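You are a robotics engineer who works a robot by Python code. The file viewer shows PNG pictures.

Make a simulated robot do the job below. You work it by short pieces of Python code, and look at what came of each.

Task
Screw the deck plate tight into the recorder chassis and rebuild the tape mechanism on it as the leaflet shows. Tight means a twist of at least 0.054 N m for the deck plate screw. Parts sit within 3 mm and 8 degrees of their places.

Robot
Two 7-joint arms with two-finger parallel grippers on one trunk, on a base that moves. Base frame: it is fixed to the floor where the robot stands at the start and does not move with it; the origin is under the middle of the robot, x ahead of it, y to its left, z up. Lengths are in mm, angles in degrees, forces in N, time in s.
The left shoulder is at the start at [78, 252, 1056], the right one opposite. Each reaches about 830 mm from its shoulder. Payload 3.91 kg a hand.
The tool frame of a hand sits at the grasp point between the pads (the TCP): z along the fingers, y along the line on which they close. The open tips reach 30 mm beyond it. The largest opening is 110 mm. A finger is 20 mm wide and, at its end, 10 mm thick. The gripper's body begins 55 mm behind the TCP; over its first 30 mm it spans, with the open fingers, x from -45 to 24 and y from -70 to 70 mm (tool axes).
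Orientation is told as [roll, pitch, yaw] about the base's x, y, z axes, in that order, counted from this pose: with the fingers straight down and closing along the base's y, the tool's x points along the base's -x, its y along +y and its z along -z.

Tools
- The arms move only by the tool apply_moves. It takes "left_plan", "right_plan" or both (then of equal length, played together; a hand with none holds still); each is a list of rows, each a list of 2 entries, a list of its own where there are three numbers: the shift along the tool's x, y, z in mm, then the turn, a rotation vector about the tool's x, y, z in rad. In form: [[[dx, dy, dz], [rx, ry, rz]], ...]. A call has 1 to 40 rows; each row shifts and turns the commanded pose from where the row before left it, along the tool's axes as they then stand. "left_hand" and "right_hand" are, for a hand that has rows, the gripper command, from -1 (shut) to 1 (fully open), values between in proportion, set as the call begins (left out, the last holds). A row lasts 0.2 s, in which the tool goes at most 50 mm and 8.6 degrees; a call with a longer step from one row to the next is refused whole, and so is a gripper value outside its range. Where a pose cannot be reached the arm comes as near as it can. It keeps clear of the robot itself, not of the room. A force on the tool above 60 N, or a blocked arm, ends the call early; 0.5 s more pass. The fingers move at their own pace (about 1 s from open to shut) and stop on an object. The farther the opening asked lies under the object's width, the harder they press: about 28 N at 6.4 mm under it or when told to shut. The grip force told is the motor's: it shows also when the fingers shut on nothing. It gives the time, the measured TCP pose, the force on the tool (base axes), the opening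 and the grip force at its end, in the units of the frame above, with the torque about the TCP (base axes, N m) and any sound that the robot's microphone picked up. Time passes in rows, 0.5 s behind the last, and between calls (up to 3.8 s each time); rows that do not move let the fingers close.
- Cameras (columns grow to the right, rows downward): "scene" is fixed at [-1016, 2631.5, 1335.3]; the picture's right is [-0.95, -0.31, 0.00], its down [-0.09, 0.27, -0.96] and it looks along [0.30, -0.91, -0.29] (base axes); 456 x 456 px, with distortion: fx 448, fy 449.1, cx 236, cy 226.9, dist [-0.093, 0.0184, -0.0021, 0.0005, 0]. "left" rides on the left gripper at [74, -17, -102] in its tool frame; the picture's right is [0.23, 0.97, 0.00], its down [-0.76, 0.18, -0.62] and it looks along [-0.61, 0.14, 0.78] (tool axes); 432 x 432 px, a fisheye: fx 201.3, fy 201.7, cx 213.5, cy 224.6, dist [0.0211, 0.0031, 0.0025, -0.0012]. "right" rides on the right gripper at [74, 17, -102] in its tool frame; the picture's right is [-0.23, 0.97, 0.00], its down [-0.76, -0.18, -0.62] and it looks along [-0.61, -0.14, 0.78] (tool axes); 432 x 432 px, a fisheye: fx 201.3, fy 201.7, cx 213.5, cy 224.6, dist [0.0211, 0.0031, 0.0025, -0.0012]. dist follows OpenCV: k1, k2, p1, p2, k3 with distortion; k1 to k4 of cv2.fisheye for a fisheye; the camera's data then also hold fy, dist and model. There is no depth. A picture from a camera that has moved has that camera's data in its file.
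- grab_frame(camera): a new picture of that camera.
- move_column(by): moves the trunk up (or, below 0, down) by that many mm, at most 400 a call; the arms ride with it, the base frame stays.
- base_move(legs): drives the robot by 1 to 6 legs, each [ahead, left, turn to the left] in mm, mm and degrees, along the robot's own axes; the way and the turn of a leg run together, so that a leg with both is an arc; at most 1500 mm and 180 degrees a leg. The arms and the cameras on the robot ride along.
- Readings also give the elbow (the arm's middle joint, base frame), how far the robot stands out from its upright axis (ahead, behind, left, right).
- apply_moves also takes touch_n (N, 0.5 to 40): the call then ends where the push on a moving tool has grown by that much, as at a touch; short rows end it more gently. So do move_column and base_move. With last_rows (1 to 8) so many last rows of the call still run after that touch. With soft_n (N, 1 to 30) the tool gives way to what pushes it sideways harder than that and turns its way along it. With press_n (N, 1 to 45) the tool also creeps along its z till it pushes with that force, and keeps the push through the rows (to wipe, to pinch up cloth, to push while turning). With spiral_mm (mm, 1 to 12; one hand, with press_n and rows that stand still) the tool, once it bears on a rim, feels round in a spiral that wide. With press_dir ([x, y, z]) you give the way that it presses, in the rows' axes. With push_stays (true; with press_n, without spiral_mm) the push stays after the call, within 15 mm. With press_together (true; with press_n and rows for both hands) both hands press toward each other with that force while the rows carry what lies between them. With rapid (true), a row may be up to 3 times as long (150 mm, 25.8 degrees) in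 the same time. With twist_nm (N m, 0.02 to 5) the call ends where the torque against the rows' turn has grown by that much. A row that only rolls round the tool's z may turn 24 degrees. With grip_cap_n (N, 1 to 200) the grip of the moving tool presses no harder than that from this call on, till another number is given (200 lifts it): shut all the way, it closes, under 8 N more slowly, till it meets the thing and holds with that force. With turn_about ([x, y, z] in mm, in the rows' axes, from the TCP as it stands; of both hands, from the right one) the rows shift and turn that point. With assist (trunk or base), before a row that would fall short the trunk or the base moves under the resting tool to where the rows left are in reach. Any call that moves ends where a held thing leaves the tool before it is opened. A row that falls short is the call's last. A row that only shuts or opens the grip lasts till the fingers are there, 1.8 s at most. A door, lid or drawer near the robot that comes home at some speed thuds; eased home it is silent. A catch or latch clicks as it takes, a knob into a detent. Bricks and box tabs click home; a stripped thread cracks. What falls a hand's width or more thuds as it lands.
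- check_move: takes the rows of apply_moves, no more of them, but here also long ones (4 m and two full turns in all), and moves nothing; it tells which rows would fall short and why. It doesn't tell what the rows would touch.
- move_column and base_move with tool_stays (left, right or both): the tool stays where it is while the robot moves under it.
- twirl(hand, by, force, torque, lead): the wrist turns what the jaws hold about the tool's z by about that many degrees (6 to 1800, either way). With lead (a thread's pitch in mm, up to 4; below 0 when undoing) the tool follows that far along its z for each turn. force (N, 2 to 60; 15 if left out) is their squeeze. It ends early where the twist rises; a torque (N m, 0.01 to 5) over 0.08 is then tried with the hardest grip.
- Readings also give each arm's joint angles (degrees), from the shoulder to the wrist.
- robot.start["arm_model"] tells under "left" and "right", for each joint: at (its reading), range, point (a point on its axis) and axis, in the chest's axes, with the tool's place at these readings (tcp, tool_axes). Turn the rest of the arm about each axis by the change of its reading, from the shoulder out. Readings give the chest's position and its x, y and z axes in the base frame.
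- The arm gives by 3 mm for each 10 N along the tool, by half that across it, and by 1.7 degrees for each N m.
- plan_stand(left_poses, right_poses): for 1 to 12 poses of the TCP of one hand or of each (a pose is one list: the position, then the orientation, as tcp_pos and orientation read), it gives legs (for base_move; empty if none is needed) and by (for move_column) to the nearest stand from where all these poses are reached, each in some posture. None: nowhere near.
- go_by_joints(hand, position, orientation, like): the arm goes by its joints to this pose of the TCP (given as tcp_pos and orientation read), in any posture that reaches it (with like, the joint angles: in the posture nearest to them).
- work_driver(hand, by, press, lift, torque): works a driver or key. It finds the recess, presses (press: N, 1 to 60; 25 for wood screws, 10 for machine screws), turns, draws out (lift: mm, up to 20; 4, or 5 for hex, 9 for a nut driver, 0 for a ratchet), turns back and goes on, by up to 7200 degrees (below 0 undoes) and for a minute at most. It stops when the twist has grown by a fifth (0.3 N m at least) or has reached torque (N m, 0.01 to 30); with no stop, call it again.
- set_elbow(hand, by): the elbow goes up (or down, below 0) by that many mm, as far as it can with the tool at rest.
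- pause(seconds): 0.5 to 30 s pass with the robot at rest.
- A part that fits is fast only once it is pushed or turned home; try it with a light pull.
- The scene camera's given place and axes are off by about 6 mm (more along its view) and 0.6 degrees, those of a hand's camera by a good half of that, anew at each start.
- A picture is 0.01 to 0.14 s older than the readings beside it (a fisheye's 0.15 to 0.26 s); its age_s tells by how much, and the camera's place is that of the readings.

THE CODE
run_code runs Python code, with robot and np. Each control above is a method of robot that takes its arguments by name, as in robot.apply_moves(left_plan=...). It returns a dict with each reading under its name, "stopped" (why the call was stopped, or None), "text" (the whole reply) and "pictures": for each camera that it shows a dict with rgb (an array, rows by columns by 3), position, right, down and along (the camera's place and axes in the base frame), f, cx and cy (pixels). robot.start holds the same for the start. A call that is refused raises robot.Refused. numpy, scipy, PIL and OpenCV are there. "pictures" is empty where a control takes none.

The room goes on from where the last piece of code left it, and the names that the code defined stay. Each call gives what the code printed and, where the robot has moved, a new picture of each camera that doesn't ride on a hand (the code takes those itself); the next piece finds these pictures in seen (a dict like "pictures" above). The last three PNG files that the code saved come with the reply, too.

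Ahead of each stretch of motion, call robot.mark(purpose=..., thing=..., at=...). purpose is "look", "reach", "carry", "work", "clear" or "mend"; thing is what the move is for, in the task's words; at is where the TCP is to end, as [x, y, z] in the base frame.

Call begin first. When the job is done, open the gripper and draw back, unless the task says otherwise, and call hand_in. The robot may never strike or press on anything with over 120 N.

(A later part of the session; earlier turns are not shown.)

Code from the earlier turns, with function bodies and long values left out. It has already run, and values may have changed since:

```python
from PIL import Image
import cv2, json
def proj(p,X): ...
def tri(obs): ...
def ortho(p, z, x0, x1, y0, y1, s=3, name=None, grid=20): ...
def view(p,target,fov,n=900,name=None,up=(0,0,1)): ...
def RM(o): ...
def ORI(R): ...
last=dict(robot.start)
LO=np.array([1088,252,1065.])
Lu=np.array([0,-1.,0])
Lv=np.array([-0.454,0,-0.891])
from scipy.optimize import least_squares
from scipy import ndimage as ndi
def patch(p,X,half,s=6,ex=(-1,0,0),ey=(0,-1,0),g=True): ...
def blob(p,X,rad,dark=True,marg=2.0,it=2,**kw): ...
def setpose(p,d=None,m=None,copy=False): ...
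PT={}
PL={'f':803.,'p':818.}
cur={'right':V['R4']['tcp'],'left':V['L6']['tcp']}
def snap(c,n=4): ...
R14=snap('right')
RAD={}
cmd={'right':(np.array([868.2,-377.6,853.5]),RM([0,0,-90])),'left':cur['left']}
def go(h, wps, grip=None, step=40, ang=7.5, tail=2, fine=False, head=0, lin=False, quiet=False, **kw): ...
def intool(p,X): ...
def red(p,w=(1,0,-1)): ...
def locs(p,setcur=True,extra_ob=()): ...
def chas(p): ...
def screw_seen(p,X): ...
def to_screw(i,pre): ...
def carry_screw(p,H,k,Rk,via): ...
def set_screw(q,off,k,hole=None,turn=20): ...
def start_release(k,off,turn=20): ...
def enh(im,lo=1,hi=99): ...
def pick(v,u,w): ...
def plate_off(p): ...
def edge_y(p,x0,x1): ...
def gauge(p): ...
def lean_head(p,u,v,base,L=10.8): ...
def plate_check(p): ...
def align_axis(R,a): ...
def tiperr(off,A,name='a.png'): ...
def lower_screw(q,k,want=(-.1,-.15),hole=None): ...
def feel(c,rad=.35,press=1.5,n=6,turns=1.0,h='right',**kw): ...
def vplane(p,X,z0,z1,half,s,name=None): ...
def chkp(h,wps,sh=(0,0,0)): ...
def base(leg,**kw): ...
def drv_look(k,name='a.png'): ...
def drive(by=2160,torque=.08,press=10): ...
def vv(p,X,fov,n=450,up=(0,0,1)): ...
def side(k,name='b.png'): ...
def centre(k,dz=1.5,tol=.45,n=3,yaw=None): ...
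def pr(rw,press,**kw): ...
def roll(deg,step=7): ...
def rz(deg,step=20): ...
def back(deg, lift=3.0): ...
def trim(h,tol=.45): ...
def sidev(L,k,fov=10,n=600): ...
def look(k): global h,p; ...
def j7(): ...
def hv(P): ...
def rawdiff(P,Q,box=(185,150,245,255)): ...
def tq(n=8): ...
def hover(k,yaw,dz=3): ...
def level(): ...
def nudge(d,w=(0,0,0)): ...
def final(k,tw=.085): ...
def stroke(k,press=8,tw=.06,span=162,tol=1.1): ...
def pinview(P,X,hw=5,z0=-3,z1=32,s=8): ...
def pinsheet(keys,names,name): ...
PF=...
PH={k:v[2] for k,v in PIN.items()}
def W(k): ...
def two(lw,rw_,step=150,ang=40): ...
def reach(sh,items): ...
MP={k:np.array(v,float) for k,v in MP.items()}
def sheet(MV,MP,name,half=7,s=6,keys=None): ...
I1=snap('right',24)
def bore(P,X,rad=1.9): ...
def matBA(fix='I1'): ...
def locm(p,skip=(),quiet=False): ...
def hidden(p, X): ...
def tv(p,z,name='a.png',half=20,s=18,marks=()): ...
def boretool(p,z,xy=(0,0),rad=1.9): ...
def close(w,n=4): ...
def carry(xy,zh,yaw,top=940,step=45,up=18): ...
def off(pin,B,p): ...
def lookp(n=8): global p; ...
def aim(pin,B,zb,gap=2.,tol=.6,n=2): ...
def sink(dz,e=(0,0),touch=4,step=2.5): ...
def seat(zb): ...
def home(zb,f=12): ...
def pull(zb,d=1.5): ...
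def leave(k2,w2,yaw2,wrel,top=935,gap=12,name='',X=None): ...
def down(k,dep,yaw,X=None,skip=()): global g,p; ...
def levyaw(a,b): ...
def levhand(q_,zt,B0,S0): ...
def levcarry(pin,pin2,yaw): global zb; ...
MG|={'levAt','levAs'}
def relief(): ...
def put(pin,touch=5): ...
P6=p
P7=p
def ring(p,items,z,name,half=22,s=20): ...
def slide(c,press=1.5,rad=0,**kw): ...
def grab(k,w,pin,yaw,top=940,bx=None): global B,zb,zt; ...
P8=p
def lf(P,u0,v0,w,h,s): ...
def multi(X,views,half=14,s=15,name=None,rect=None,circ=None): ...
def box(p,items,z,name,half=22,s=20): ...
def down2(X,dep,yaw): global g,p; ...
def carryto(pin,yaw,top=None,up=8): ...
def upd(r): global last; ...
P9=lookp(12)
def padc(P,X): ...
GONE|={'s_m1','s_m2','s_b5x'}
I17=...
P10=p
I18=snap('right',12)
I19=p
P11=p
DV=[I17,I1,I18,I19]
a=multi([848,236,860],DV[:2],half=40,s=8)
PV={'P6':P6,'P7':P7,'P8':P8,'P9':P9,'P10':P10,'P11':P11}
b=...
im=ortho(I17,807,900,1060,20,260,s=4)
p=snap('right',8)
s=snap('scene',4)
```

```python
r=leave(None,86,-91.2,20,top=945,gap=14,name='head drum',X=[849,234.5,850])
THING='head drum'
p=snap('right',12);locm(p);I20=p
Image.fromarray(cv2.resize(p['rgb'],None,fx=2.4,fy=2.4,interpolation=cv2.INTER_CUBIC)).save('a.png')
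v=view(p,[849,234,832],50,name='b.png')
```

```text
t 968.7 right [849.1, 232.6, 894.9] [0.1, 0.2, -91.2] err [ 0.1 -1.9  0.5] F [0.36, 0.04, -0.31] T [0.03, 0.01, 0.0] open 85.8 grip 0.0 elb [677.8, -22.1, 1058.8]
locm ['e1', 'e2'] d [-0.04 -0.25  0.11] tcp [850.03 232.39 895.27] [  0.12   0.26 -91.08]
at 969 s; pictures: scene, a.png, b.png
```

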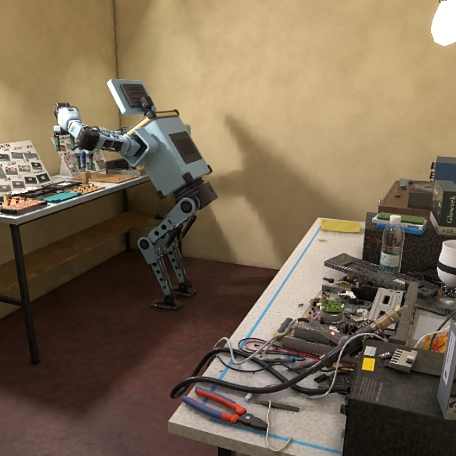

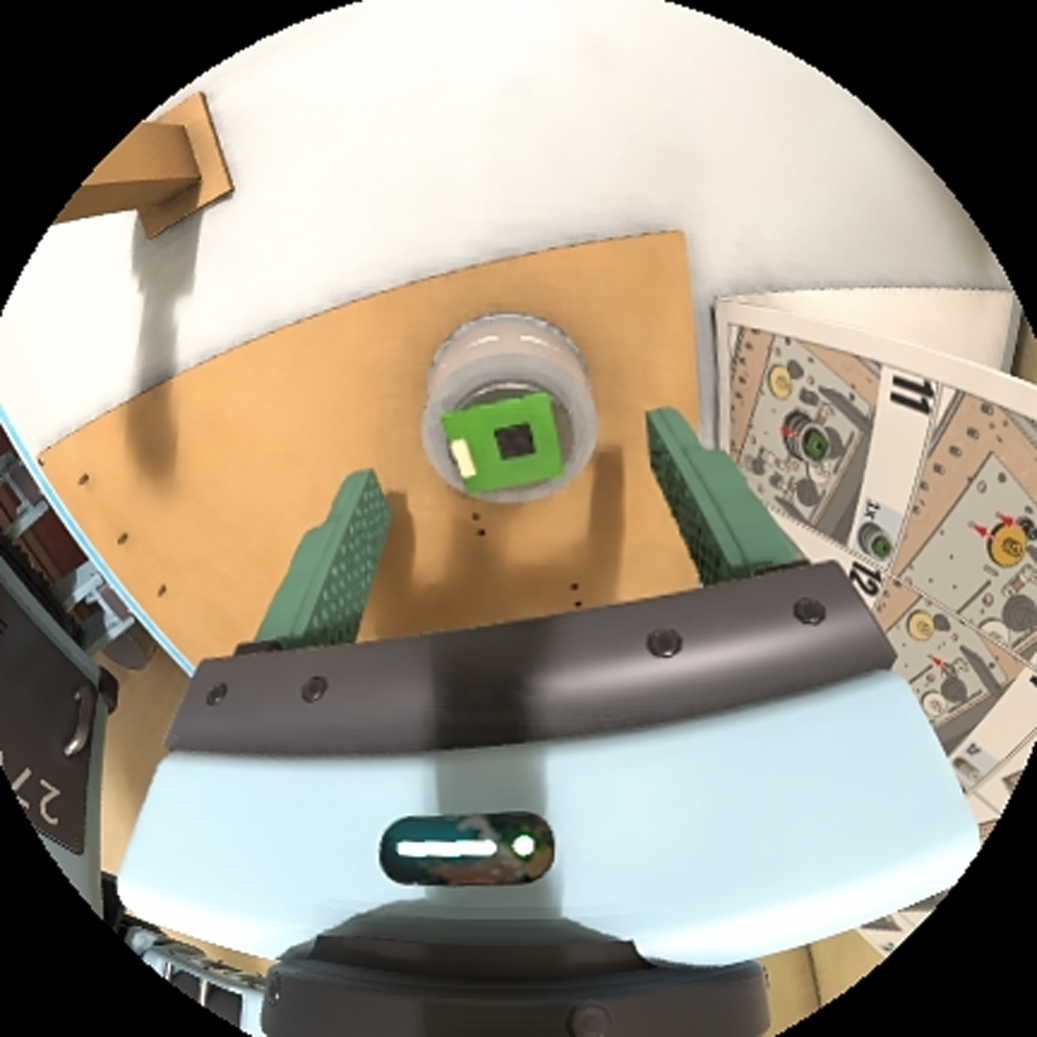

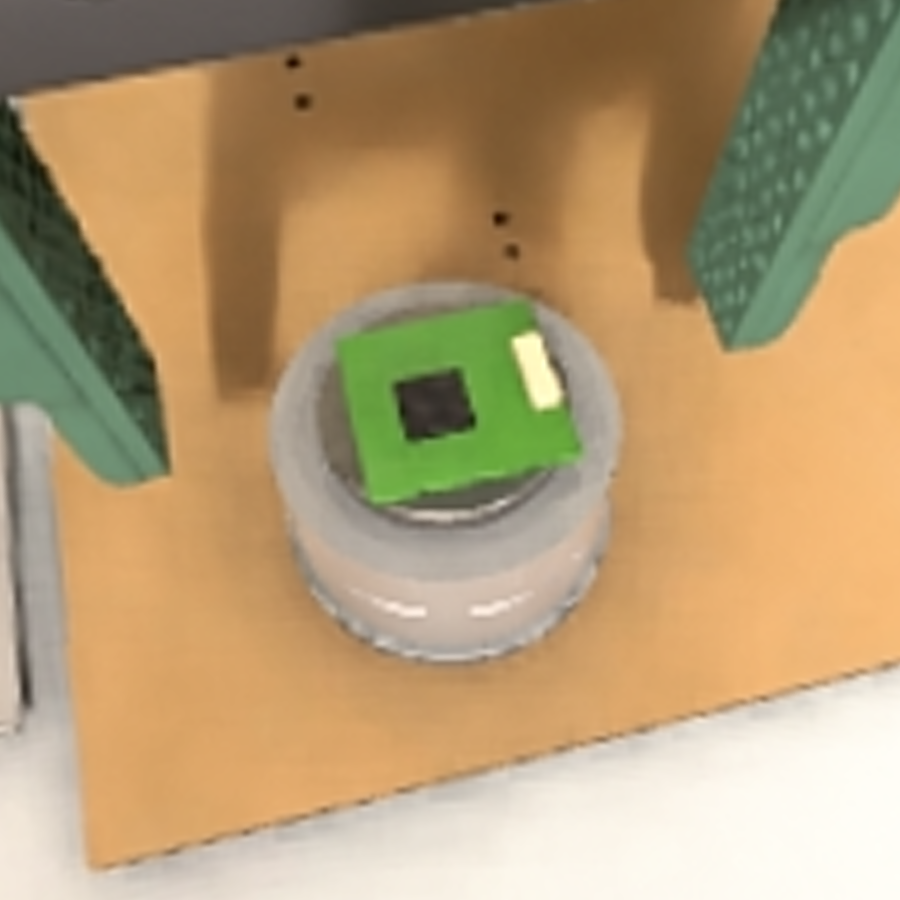

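```python
def circ3(q,n=72):
    c=q[:3];nrm=np.array([np.tan(np.radians(q[4])),np.tan(np.radians(q[5])),1.]);nrm/=np.linalg.norm(nrm)
    ex=np.cross([0,1,0],nrm);ex/=np.linalg.norm(ex);ey=np.cross(nrm,ex);a=np.arange(n)*2*np.pi/n
    return c+q[3]*(np.cos(a)[:,None]*ex+np.sin(a)[:,None]*ey)
def draw(P,curves,c,half=60,s=4):
    u=proj(P,np.array([c],float))[0];M=np.array([[s,0,-(u[0]-half)*s],[0,s,-(u[1]-half)*s]],float)
    im=cv2.warpAffine(P['rgb'],M,(2*half*s,2*half*s),flags=cv2.INTER_CUBIC);im=enh(im).copy()
    for C in curves:
        for w in proj(P,C):
            w=M@np.r_[w,1];cv2.circle(im,(int(w[0]*16),int(w[1]*16)),16,(255,0,0),-1,cv2.LINE_AA,4)
    return im
def edges(P,C,w=3.,sel=None):
    U=proj(P,C);T=np.roll(U,-1,0)-np.roll(U,1,0);N=np.c_[T[:,1],-T[:,0]];N/=np.linalg.norm(N,axis=1)[:,None]
    s=np.arange(-w,w+.01,.1);Q=U[:,None]+s[None,:,None]*N[:,None]
    a=np.asarray(P['rgb'],float);v=np.stack([ndi.map_coordinates(a[...,k],[Q[...,1],Q[...,0]],order=3) for k in range(3)],-1)
    gq=np.linalg.norm(np.gradient(ndi.gaussian_filter1d(v,4,axis=1,mode='nearest'),axis=1),axis=-1);j=gq.argmax(1)
    ok=(j>2)&(j<len(s)-3)&(gq.max(1)>.8)
    if sel is not None:ok&=sel
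    return U+s[j][:,None]*N,N,ok
def fitc(q,views,sel=None,prior=None,ws=(4,2.5,1.5,1.5)):
    q=np.array(q,float);q0=q.copy()
    for w in ws:
        E=[edges(P,circ3(q),w,None if sel is None else sel(P,circ3(q),q)) for P in views]
        def f(x):
            r=[(((proj(P,circ3(x))-e[0])*e[1]).sum(1))[e[2]]/.3 for P,e in zip(views,E)]
            return np.r_[np.concatenate(r),(x-q0)/(np.array(prior) if prior is not None else 50)]
        s=least_squares(f,q,loss='cauchy');q=s.x
    print(q.round(2),'med',np.median(abs(s.fun))*.3,[e[2].sum() for e in E]);return q
VS=[I17,I18,I19,I20]
qt=fitc([851,233,849,31,0,0],VS,ws=(6,4,2.5,1.5,1.5))
Image.fromarray(np.vstack([np.hstack([draw(P,[circ3(qt)],qt[:3],half=75,s=4) for P in VS[i:i+2]]) for i in (0,2)])).save('a.png')
```

```text
[ 8.4973e+02  2.3255e+02  8.4398e+02  3.1010e+01 -6.0000e-02 -6.0600e+00] med 0.1809504994455208 [np.int64(72), np.int64(72), np.int64(66), np.int64(69)]
at 969 s; pictures: a.png
```

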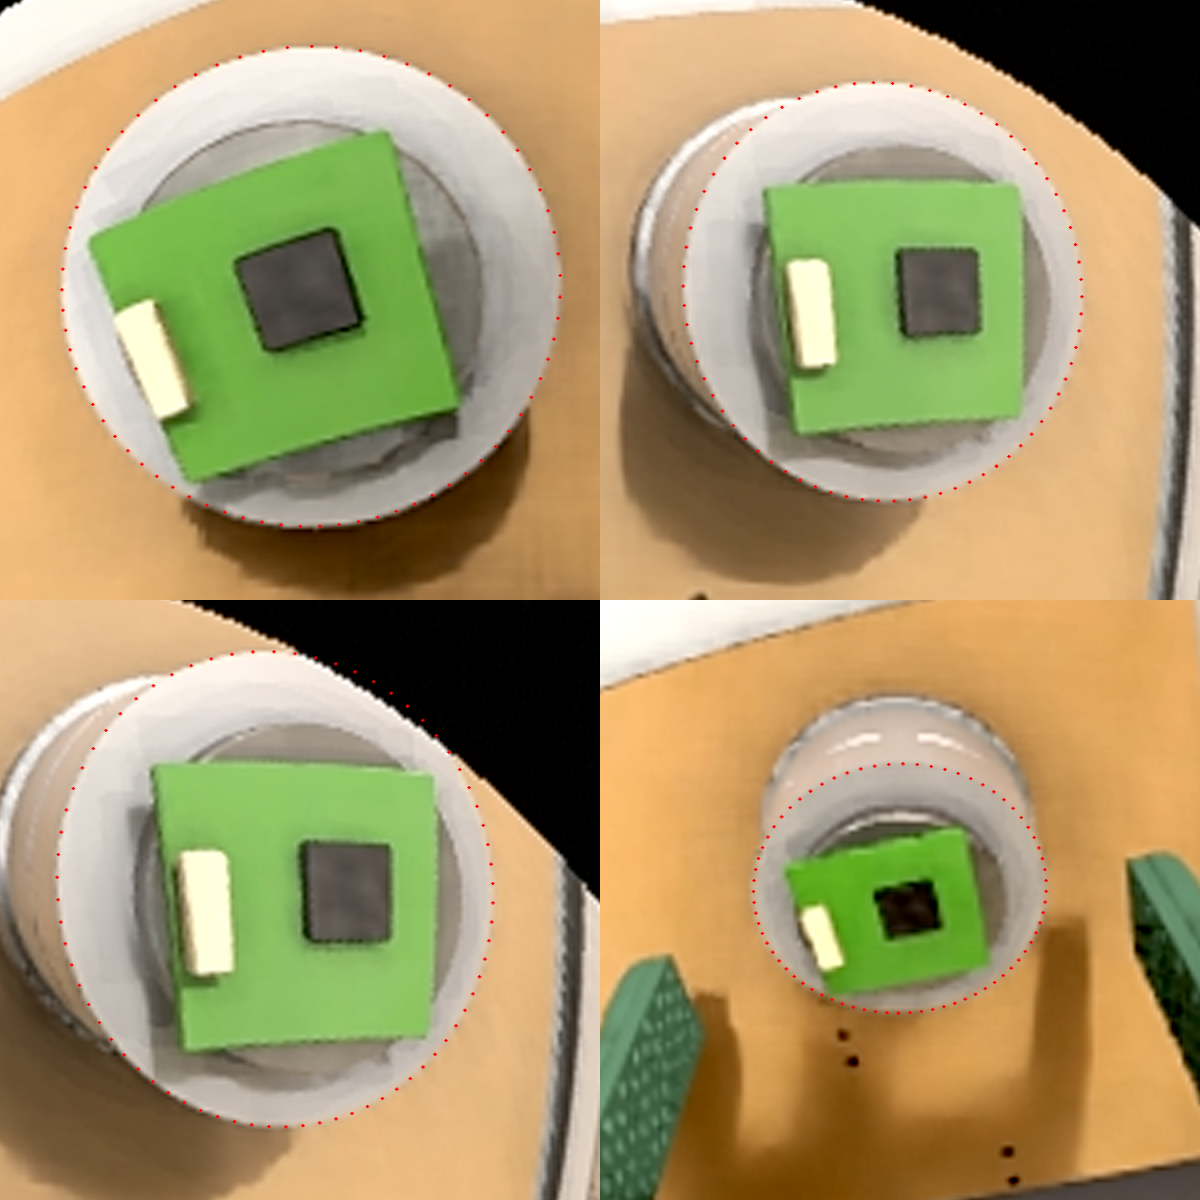

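```python
def selb(P,C,q):
    d=P['position'][:2]-q[:2];d/=np.linalg.norm(d);return ((C[:,:2]-q[:2])@d)/q[3]>.55
qb=fitc([849.8,235.8,806.8,33,0,0],[I18,I19,I20],sel=selb,prior=[3,3,.01,3,.01,.01],ws=(3,2,1.5))
Image.fromarray(np.hstack([draw(P,[circ3(qt),circ3(qb)],(qt[:3]+qb[:3])/2,half=h_,s=s_) for P,h_,s_ in ((I18,80,4),(I20,53,6))][0:1]+[cv2.resize(draw(I20,[circ3(qt),circ3(qb)],(qt[:3]+qb[:3])/2,half=53,s=6),(640,640))])).save('a.png')
robot.mark(purpose='reach',thing='head drum',at=[849.7,234.3,850.4])
X=np.array([849.75,234.3,844.0])
down2(X,24,-91.2);I21=p
Image.fromarray(cv2.resize(p['rgb'],None,fx=2.4,fy=2.4,interpolation=cv2.INTER_CUBIC)).save('b.png')
q2=fitc(qt,[p],prior=[3,3,.3,.01,.1,.1],ws=(3,2,1.5));print(intool(p,q2[:3]))
```

```text
[849.73 237.06 806.8   31.41   0.    -0.  ] med 0.24780205766117486 [np.int64(23), np.int64(22), np.int64(23)]
locm [] d [0. 0. 0.] tcp [848.91 234.48 850.79] [  0.21  -0.19 -91.04]
  at grip [-0.15  0.81  6.79] F [0.09, -0.04, 0.02]
[ 8.4962e+02  2.3270e+02  8.4444e+02  3.1010e+01 -6.0000e-02 -6.0900e+00] med 0.11926789231740037 [np.int64(70)]
[-1.74561955  0.7170953   6.35475868]
at 971 s; pictures: scene, a.png, b.png
```

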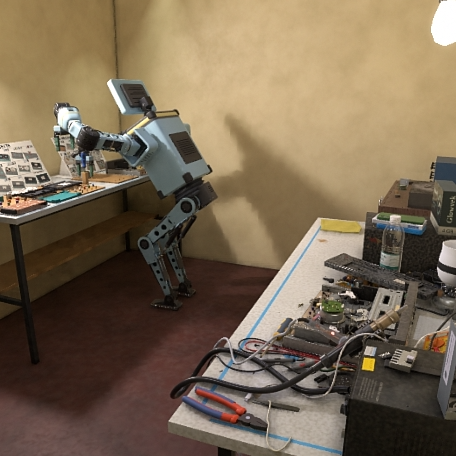

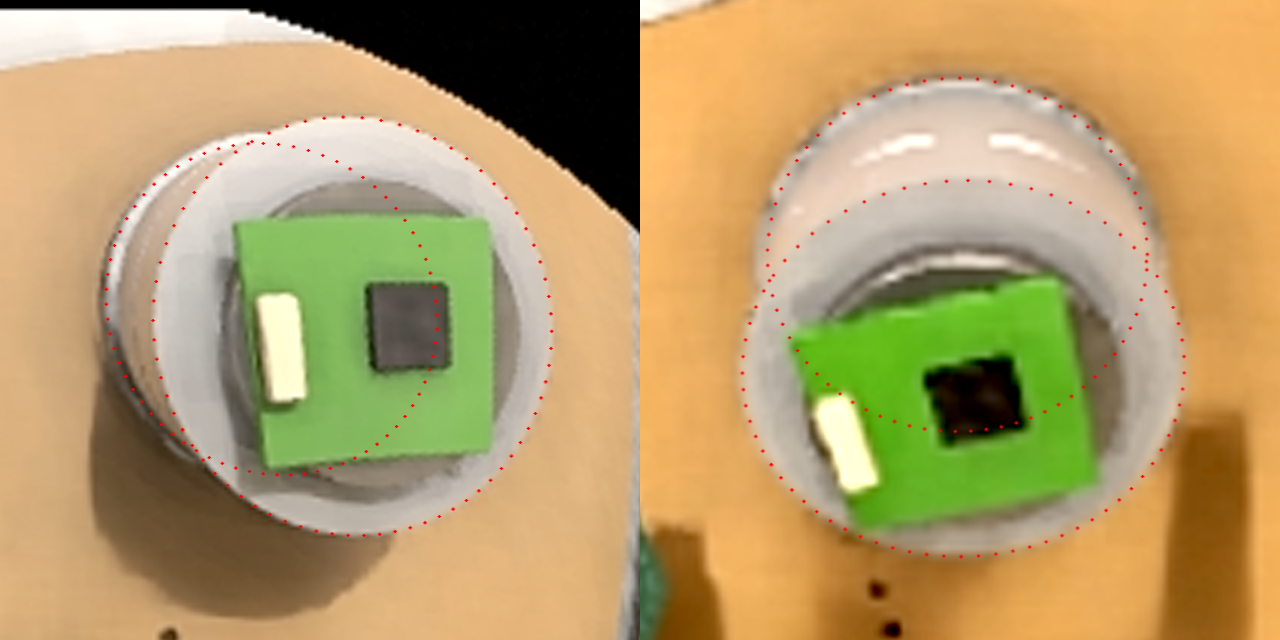

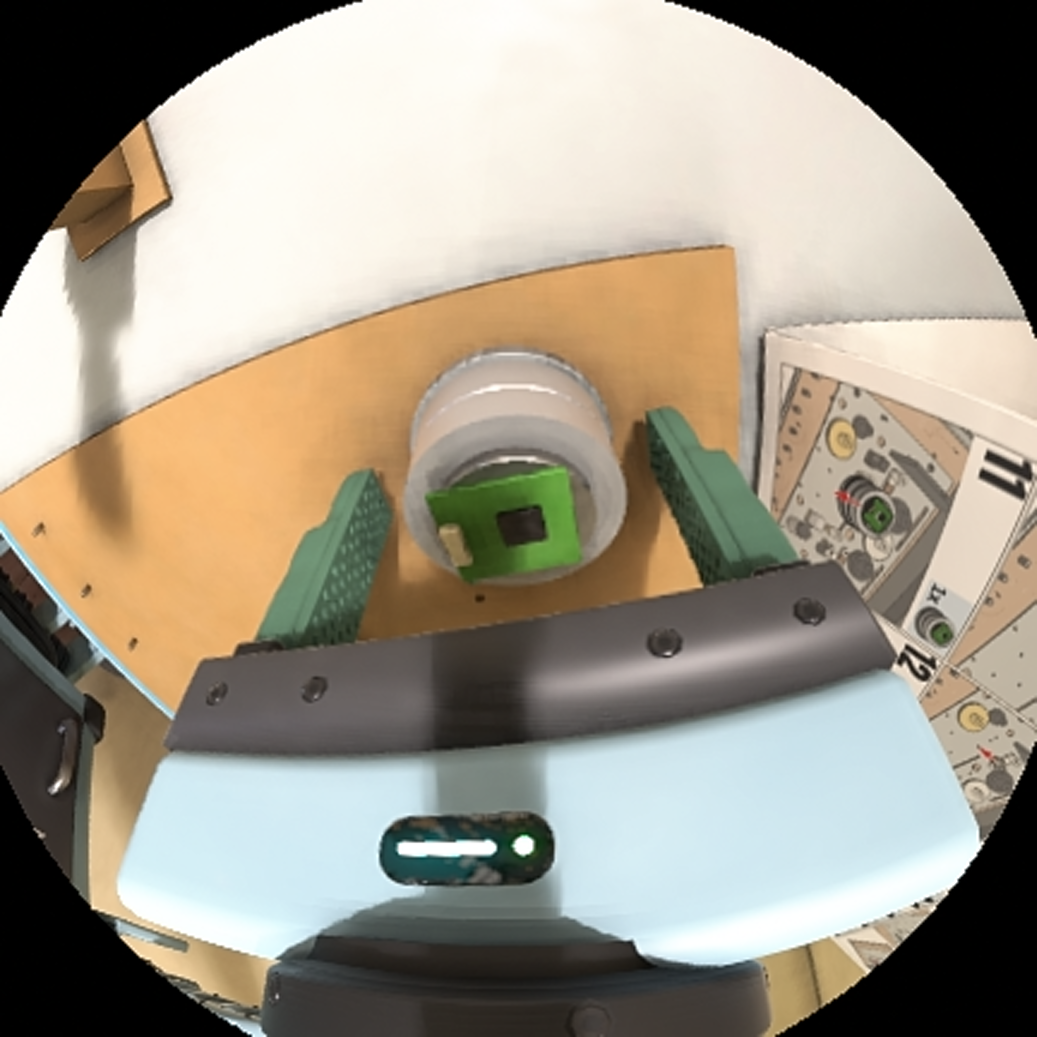

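```python
r=close(62,5)
p=snap('right',12);I22=p
qg=fitc(q2,[p],prior=[3,3,.3,.01,.3,.3],ws=(3,2,1.5));gT=intool(p,qg[:3]);print('top in tool',gT, p['tcp'][0],ORI(p['tcp'][1]))
robot.mark(purpose='carry',thing='head drum',at=[648,-146,874])
c=cmd['right'][0].copy()
r=go('right',[(c+[0,0,16],None),(c+[-10,-20,50],None),(c+[-35,-68,76],None)],step=30,tail=2)
p=snap('right',12);locm(p);I23=p
Image.fromarray(cv2.resize(p['rgb'],None,fx=2.4,fy=2.4,interpolation=cv2.INTER_CUBIC)).save('a.png')
Image.fromarray(enh(ortho(p,806.8,800,900,160,290,s=7))).save('b.png')
```

```text
closed 60.4 27.6 [0.32, 0.18, 0.85]
[ 8.4905e+02  2.3195e+02  8.4523e+02  3.1010e+01 -1.0000e-01 -5.8900e+00] med 0.20030981621539617 [np.int64(72)]
top in tool [-2.24240573 -0.20799322  6.52192734] [849.33134762 234.23012193 851.73571058] [ -0.28042552  -0.38997508 -91.07794769]
t 974.3 right [813.0, 168.1, 927.0] [-0.3, -0.4, -91.1] err [-0.8  0.2  1.1] F [-0.25, -0.15, -2.74] T [-0.01, -0.01, 0.01] open 60.2 grip 27.5 elb [682.8, -108.6, 1070.8]
locm ['e1'] d [-0.21 -1.55  0.14] tcp [812.68 165.67 926.74] [ -0.3   -0.37 -91.02]
at 974 s; pictures: scene, a.png, b.png
```

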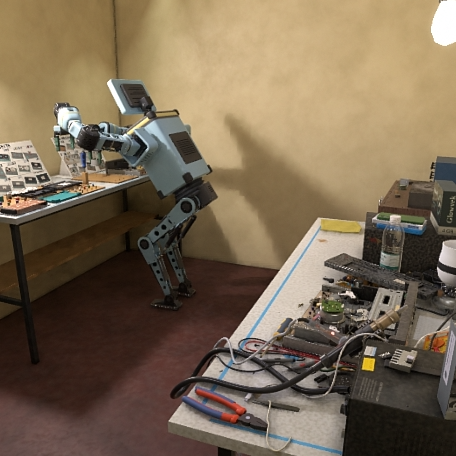

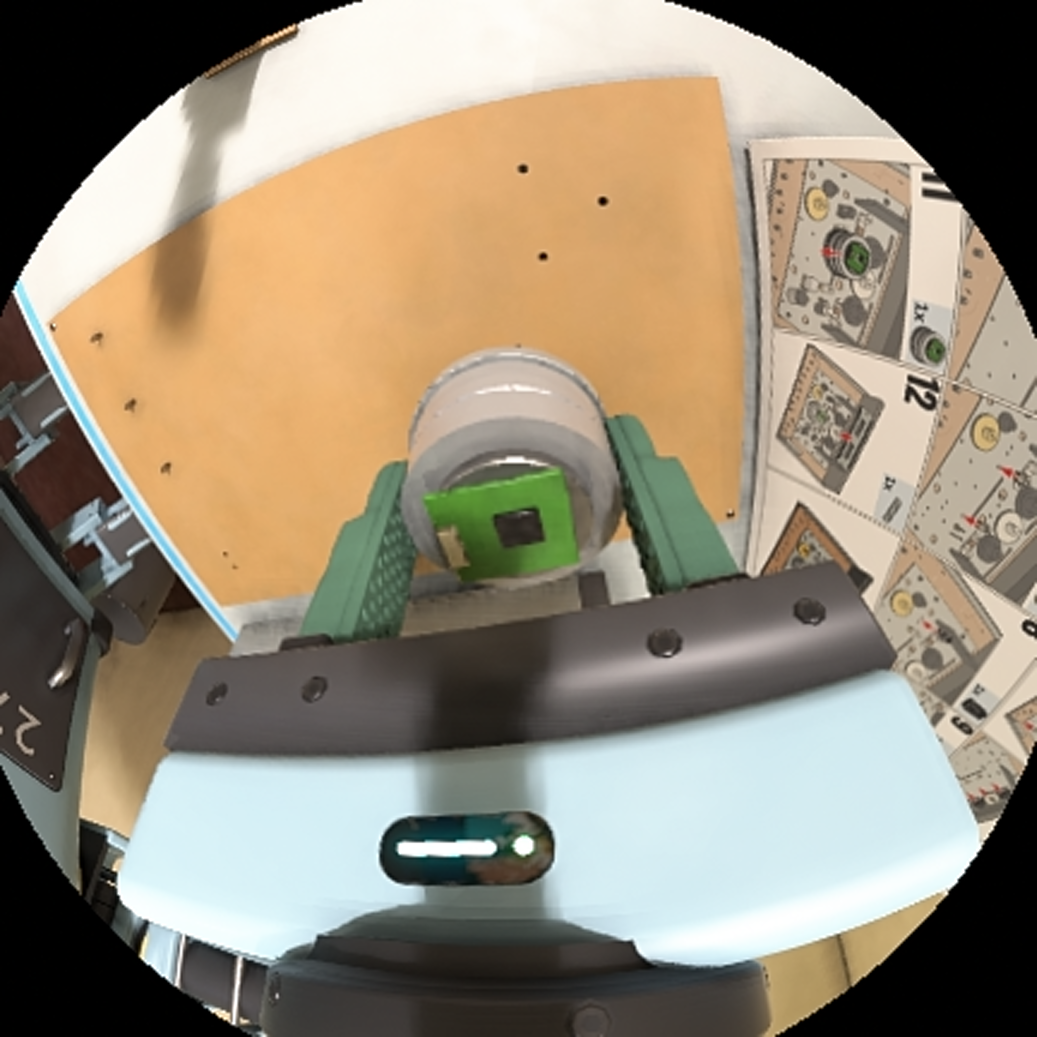

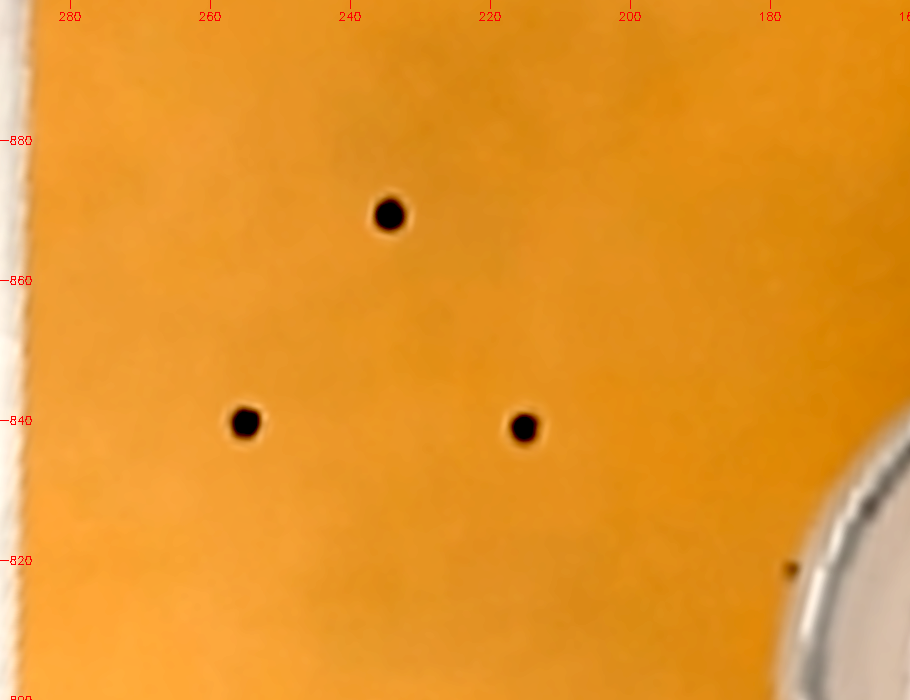

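```python
def corner(P,X,half=14,s=8):
    # mat corner by two edge fits
    im,_=patch(P,np.array(X,float),half,s,g=False);a=im.astype(float);sat=(a[...,0]-a[...,2])/(a[...,0]+1)
    n=im.shape[0];m=(n-1)/2;gx=np.gradient(ndi.gaussian_filter(sat,2),axis=0);gy=np.gradient(ndi.gaussian_filter(sat,2),axis=1)
    lo=int(m+4*s);k=np.arange(lo,n-4)
    r=np.median([np.abs(gx[int(m-5*s):int(m+5*s),j]).argmax()+int(m-5*s)+(j-m)*np.tan(np.radians(1.2))*-1*0 for j in k]);c=np.median([np.abs(gy[j,int(m-5*s):int(m+5*s)]).argmax()+int(m-5*s) for j in k])
    return np.array([X[0]-(r-m)/s,X[1]-(c-m)/s]),im
setpose(I23,np.zeros(6))
print(I23['tcp'][0])
ims=[]
for P in (I20,I21,I22,I23):
    c_,im=corner(P,[932,283,806.8]);print(c_.round(2),P['d'][:3]);ims.append(im)
Image.fromarray(np.hstack(ims)).save('a.png')
H=np.array([blob(I23,np.array(x),2.)[0] for x in ([869.3,236,806.8],[839.7,256.5,806.8],[839,216.7,806.8])]);print(H,H.mean(0),np.degrees(np.arctan2(*(H[1]-H[2])[[0,1]])))
b=blob(I23,MP['e1'],1.9,marg=.8);print(b)
qh=fitc(np.r_[I23['tcp'][0]+I23['tcp'][1]@gT,qg[3:]],[I23],prior=[3,3,.3,.01,.3,.3],ws=(3,2,1.5));print(intool(I23,qh[:3]))
```

```text
[812.88145572 167.22345755 926.5947025 ]
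[931.   287.75] [-0.04100845 -0.24670916  0.10668864]
[930.5  287.62] [0. 0. 0.]
[931.25 286.88] [0. 0. 0.]
[930.38 286.5 ] [0. 0. 0.]
[[869.44818434 235.89973893 806.79996103]
 [839.77167438 256.44706235 806.80007851]
 [839.05908819 216.68800866 806.80003273]] [849.42631564 236.34493664 806.80002409] 1.0267802298705044
(array([818.79326541, 178.59759114, 806.79997798]), np.float32(2.2066715), np.float32(41.1772))
[ 8.1258e+02  1.6489e+02  9.1991e+02  3.1010e+01 -9.0000e-02 -5.9500e+00] med 0.15837830684655083 [np.int64(72)]
[-2.29697949 -0.22733634  6.70056333]
at 974 s; pictures: a.png
```

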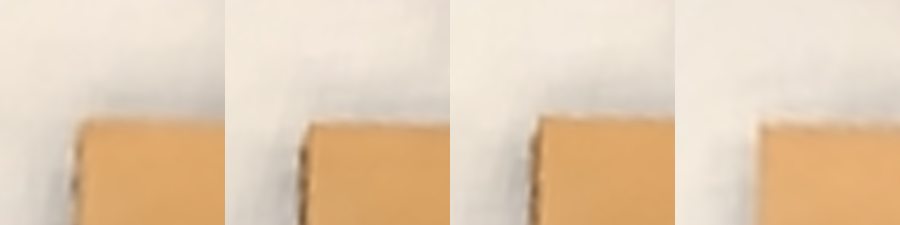

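```python
t,R=I23['tcp'];Bd=R.T@(qh[:3]+[0,3.85,-37.2]-t);print(Bd)
PH['drum']=6
print(W('drum'),np.mean([PT[k] for k in ('s_d1','s_d2','s_d3')],0))
B=Bd.copy();zb=Bd[2]
GONE|={'s_d1','s_d2','s_d3'}
Rw=RM([-.3,-.37,-91.25]);o=Rw@B;tg=np.r_[W('drum')-o[:2],PL['s']-o[2]+6+5]
cur['right']=I23['tcp']
robot.mark(purpose='carry',thing='head drum',at=[*tg[:2],tg[2]-11])
r=go('right',[(np.array([775,95,950.]),Rw),(np.array([700,-45,955.]),Rw),(np.r_[tg[:2]+[10,22],945],Rw),(np.r_[tg[:2]+[1,2],915],Rw),(tg,Rw)],fine=True,step=40,tail=2)
p=snap('right',12);locs(p);I24=p
Image.fromarray(cv2.resize(p['rgb'],None,fx=2.4,fy=2.4,interpolation=cv2.INTER_CUBIC)).save('a.png')
def dres():
    t,R=p['tcp'];b=t+R@B;print('drum off (world)',(W('drum')-b[:2]).round(2),'bottom above plate %.2f'%(b[2]-PL['s']),ORI(R).round(2),[k for k,_ in p.get('ob',[])])
    return W('drum')-b[:2]
dres()
```

```text
[ 1.78272472 -0.10375311 43.87586751]
[ 648.16131089 -146.29187259] [ 648.17482669 -146.35208414  830.37050249]
t 977.8 right [647.9, -146.3, 883.7] [-0.2, -0.4, -91.7] err [-1.4  0.8 -1. ] F [0.42, 0.17, -2.13] T [-0.01, -0.01, 0.01] open 60.6 grip 27.7 elb [476.1, -402.4, 1048.8]
loc 10 med 0.19 d [ 0.73  0.08 -0.72 -0.02 -0.03  0.14] tcp [ 648.71 -146.7   882.06] [ -0.16  -0.37 -91.45]
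drum off (world) [-0.36 -1.1 ] bottom above plate 7.80 [ -0.16  -0.37 -91.45] ['s_b1', 's_b2', 's_b3', 's_b4', 'c2', 'c3', 'c4', 'c6', 'c7', 'g2']
at 978 s; pictures: scene, a.png
```

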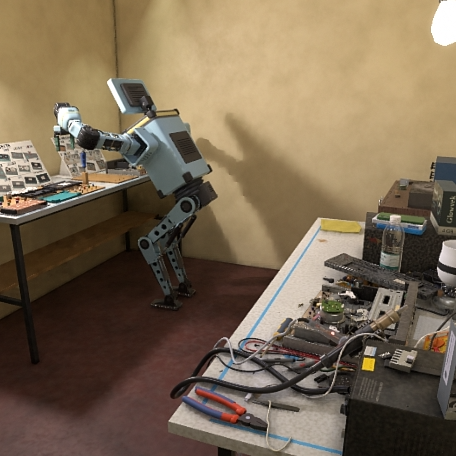

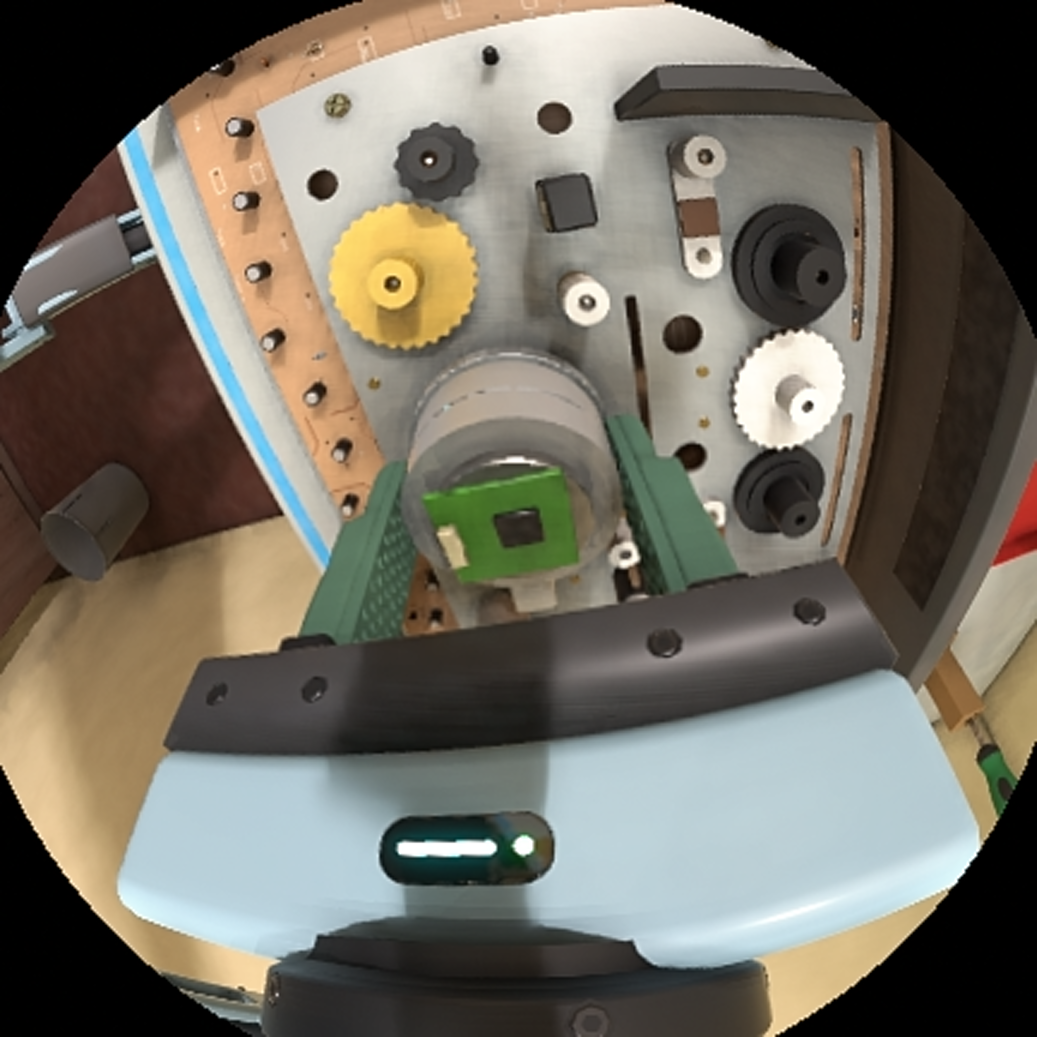

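```python
e=dres();t,R=cur['right']
r=go('right',[(t+np.r_[e*.8,-.6],None)],fine=True,step=3,tail=2,quiet=True)
lookp();e=dres();print(last['right_mean force'])
if np.linalg.norm(e)<.8:
    et=cur['right'][1].T@np.r_[e,0]
    robot.mark(purpose='work',thing='head drum',at=[*cur['right'][0][:2],874.3])
    sink(9,et[:2],touch=4);seat(zb);dres()
```

```text
drum off (world) [-0.36 -1.1 ] bottom above plate 7.80 [ -0.16  -0.37 -91.45] ['s_b1', 's_b2', 's_b3', 's_b4', 'c2', 'c3', 'c4', 'c6', 'c7', 'g2']
drum off (world) [ 0.37 -0.42] bottom above plate 7.45 [-8.000e-02 -4.600e-01 -9.127e+01] ['s_b1', 's_b2', 's_b3', 's_b4', 'fb23', 'c2', 'c3', 'c4', 'c5', 'c6', 'c7', 'c8', 'g2']
[0.29, -0.82, -0.72]
t 979.7 stopped: stopped in row 4 (right hand): the force on the tool changed by as much as was asked; the commanded pose now lies on the row's line, as far along as the tool got
  right [647.7, -147.9, 879.0] [-0.3, -0.4, -91.3] F [-0.4, -0.2, -3.8] T [0.01, 0.01, 0.18] open 60.6 grip 27.7
  bottom above plate 4.73 F [0.33, -0.32, -3.22]
drum off (world) [ 0.21 -0.19] bottom above plate 4.72 [ -0.17  -0.38 -91.16] ['s_b1', 's_b2', 's_b3', 's_b4', 'c2', 'c3', 'c4', 'c5', 'c7', 'c8', 'g2']
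at 980 s; pictures: scene
```

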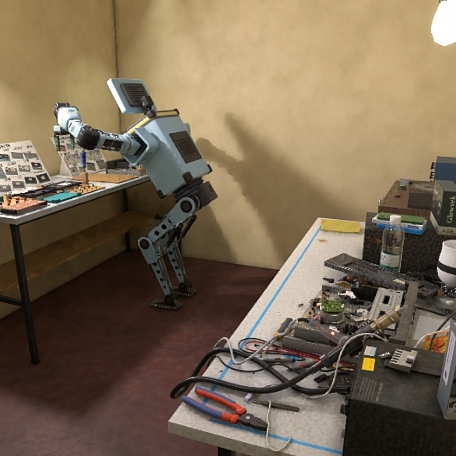

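```python
print(last['right_torque'])
g_=home(zb,14);dres();print(last['right_torque'])
```

```text
[0.0, 0.01, 0.17]
   >>> heard: snap
t 981.5 stopped: None
  right [647.3, -147.1, 875.8] [-0.3, -0.4, -91.3] F [-0.5, -1.7, 9.3] T [0.01, 0.16, 0.17] open 60.6 grip 27.8
  mean [-1.02, -0.49, 6.65] j7 -27.1
   ['heard: snap']
  bottom above plate -0.11 F [-1.12, -0.91, 9.81]
drum off (world) [ 0.36 -0.15] bottom above plate -0.12 [ -0.24  -0.38 -91.23] ['s_b1', 's_b2', 's_b3', 's_b4', 'c2', 'c3', 'c5', 'c7', 'c8', 'g2']
[0.0, 0.16, 0.17]
at 982 s; pictures: scene
```

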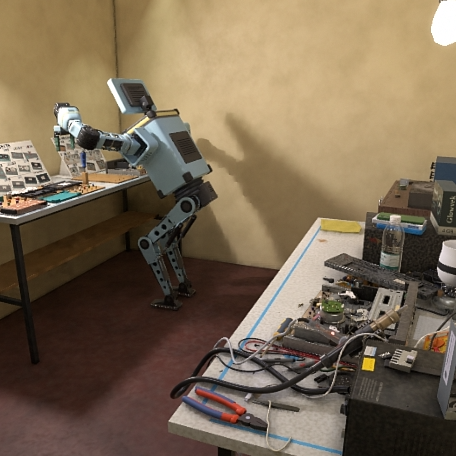

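```python
fz=pull(zb,9.8/2.3+2.2);dres();I25=p
Image.fromarray(cv2.resize(p['rgb'],None,fx=2.4,fy=2.4,interpolation=cv2.INTER_CUBIC)).save('a.png')
Image.fromarray(cv2.resize(R14['rgb'],None,fx=2.4,fy=2.4,interpolation=cv2.INTER_CUBIC)).save('b.png')
Image.fromarray(enh(ortho(R14,820,720,850,-620,-350,s=4))).save('c.png')
print(R14['position'],R14['tcp'][0],ORI(R14['tcp'][1]))
```

```text
pull F [0.24, 0.79, -8.05]
  bottom above plate -0.07
drum off (world) [ 0.36 -0.13] bottom above plate -0.08 [ -0.23  -0.33 -91.22] ['s_b1', 's_b2', 's_b3', 's_b4', 'c2', 'c3', 'c6', 'c7', 'c8', 'g2']
[ 846.69091777 -328.7579243  1032.6852226 ] [ 830.09103614 -402.84744274  930.64502307] [ 6.46308871e-02 -5.41890008e-02 -8.98408391e+01]
at 983 s; pictures: scene, a.png, b.png, c.png
```

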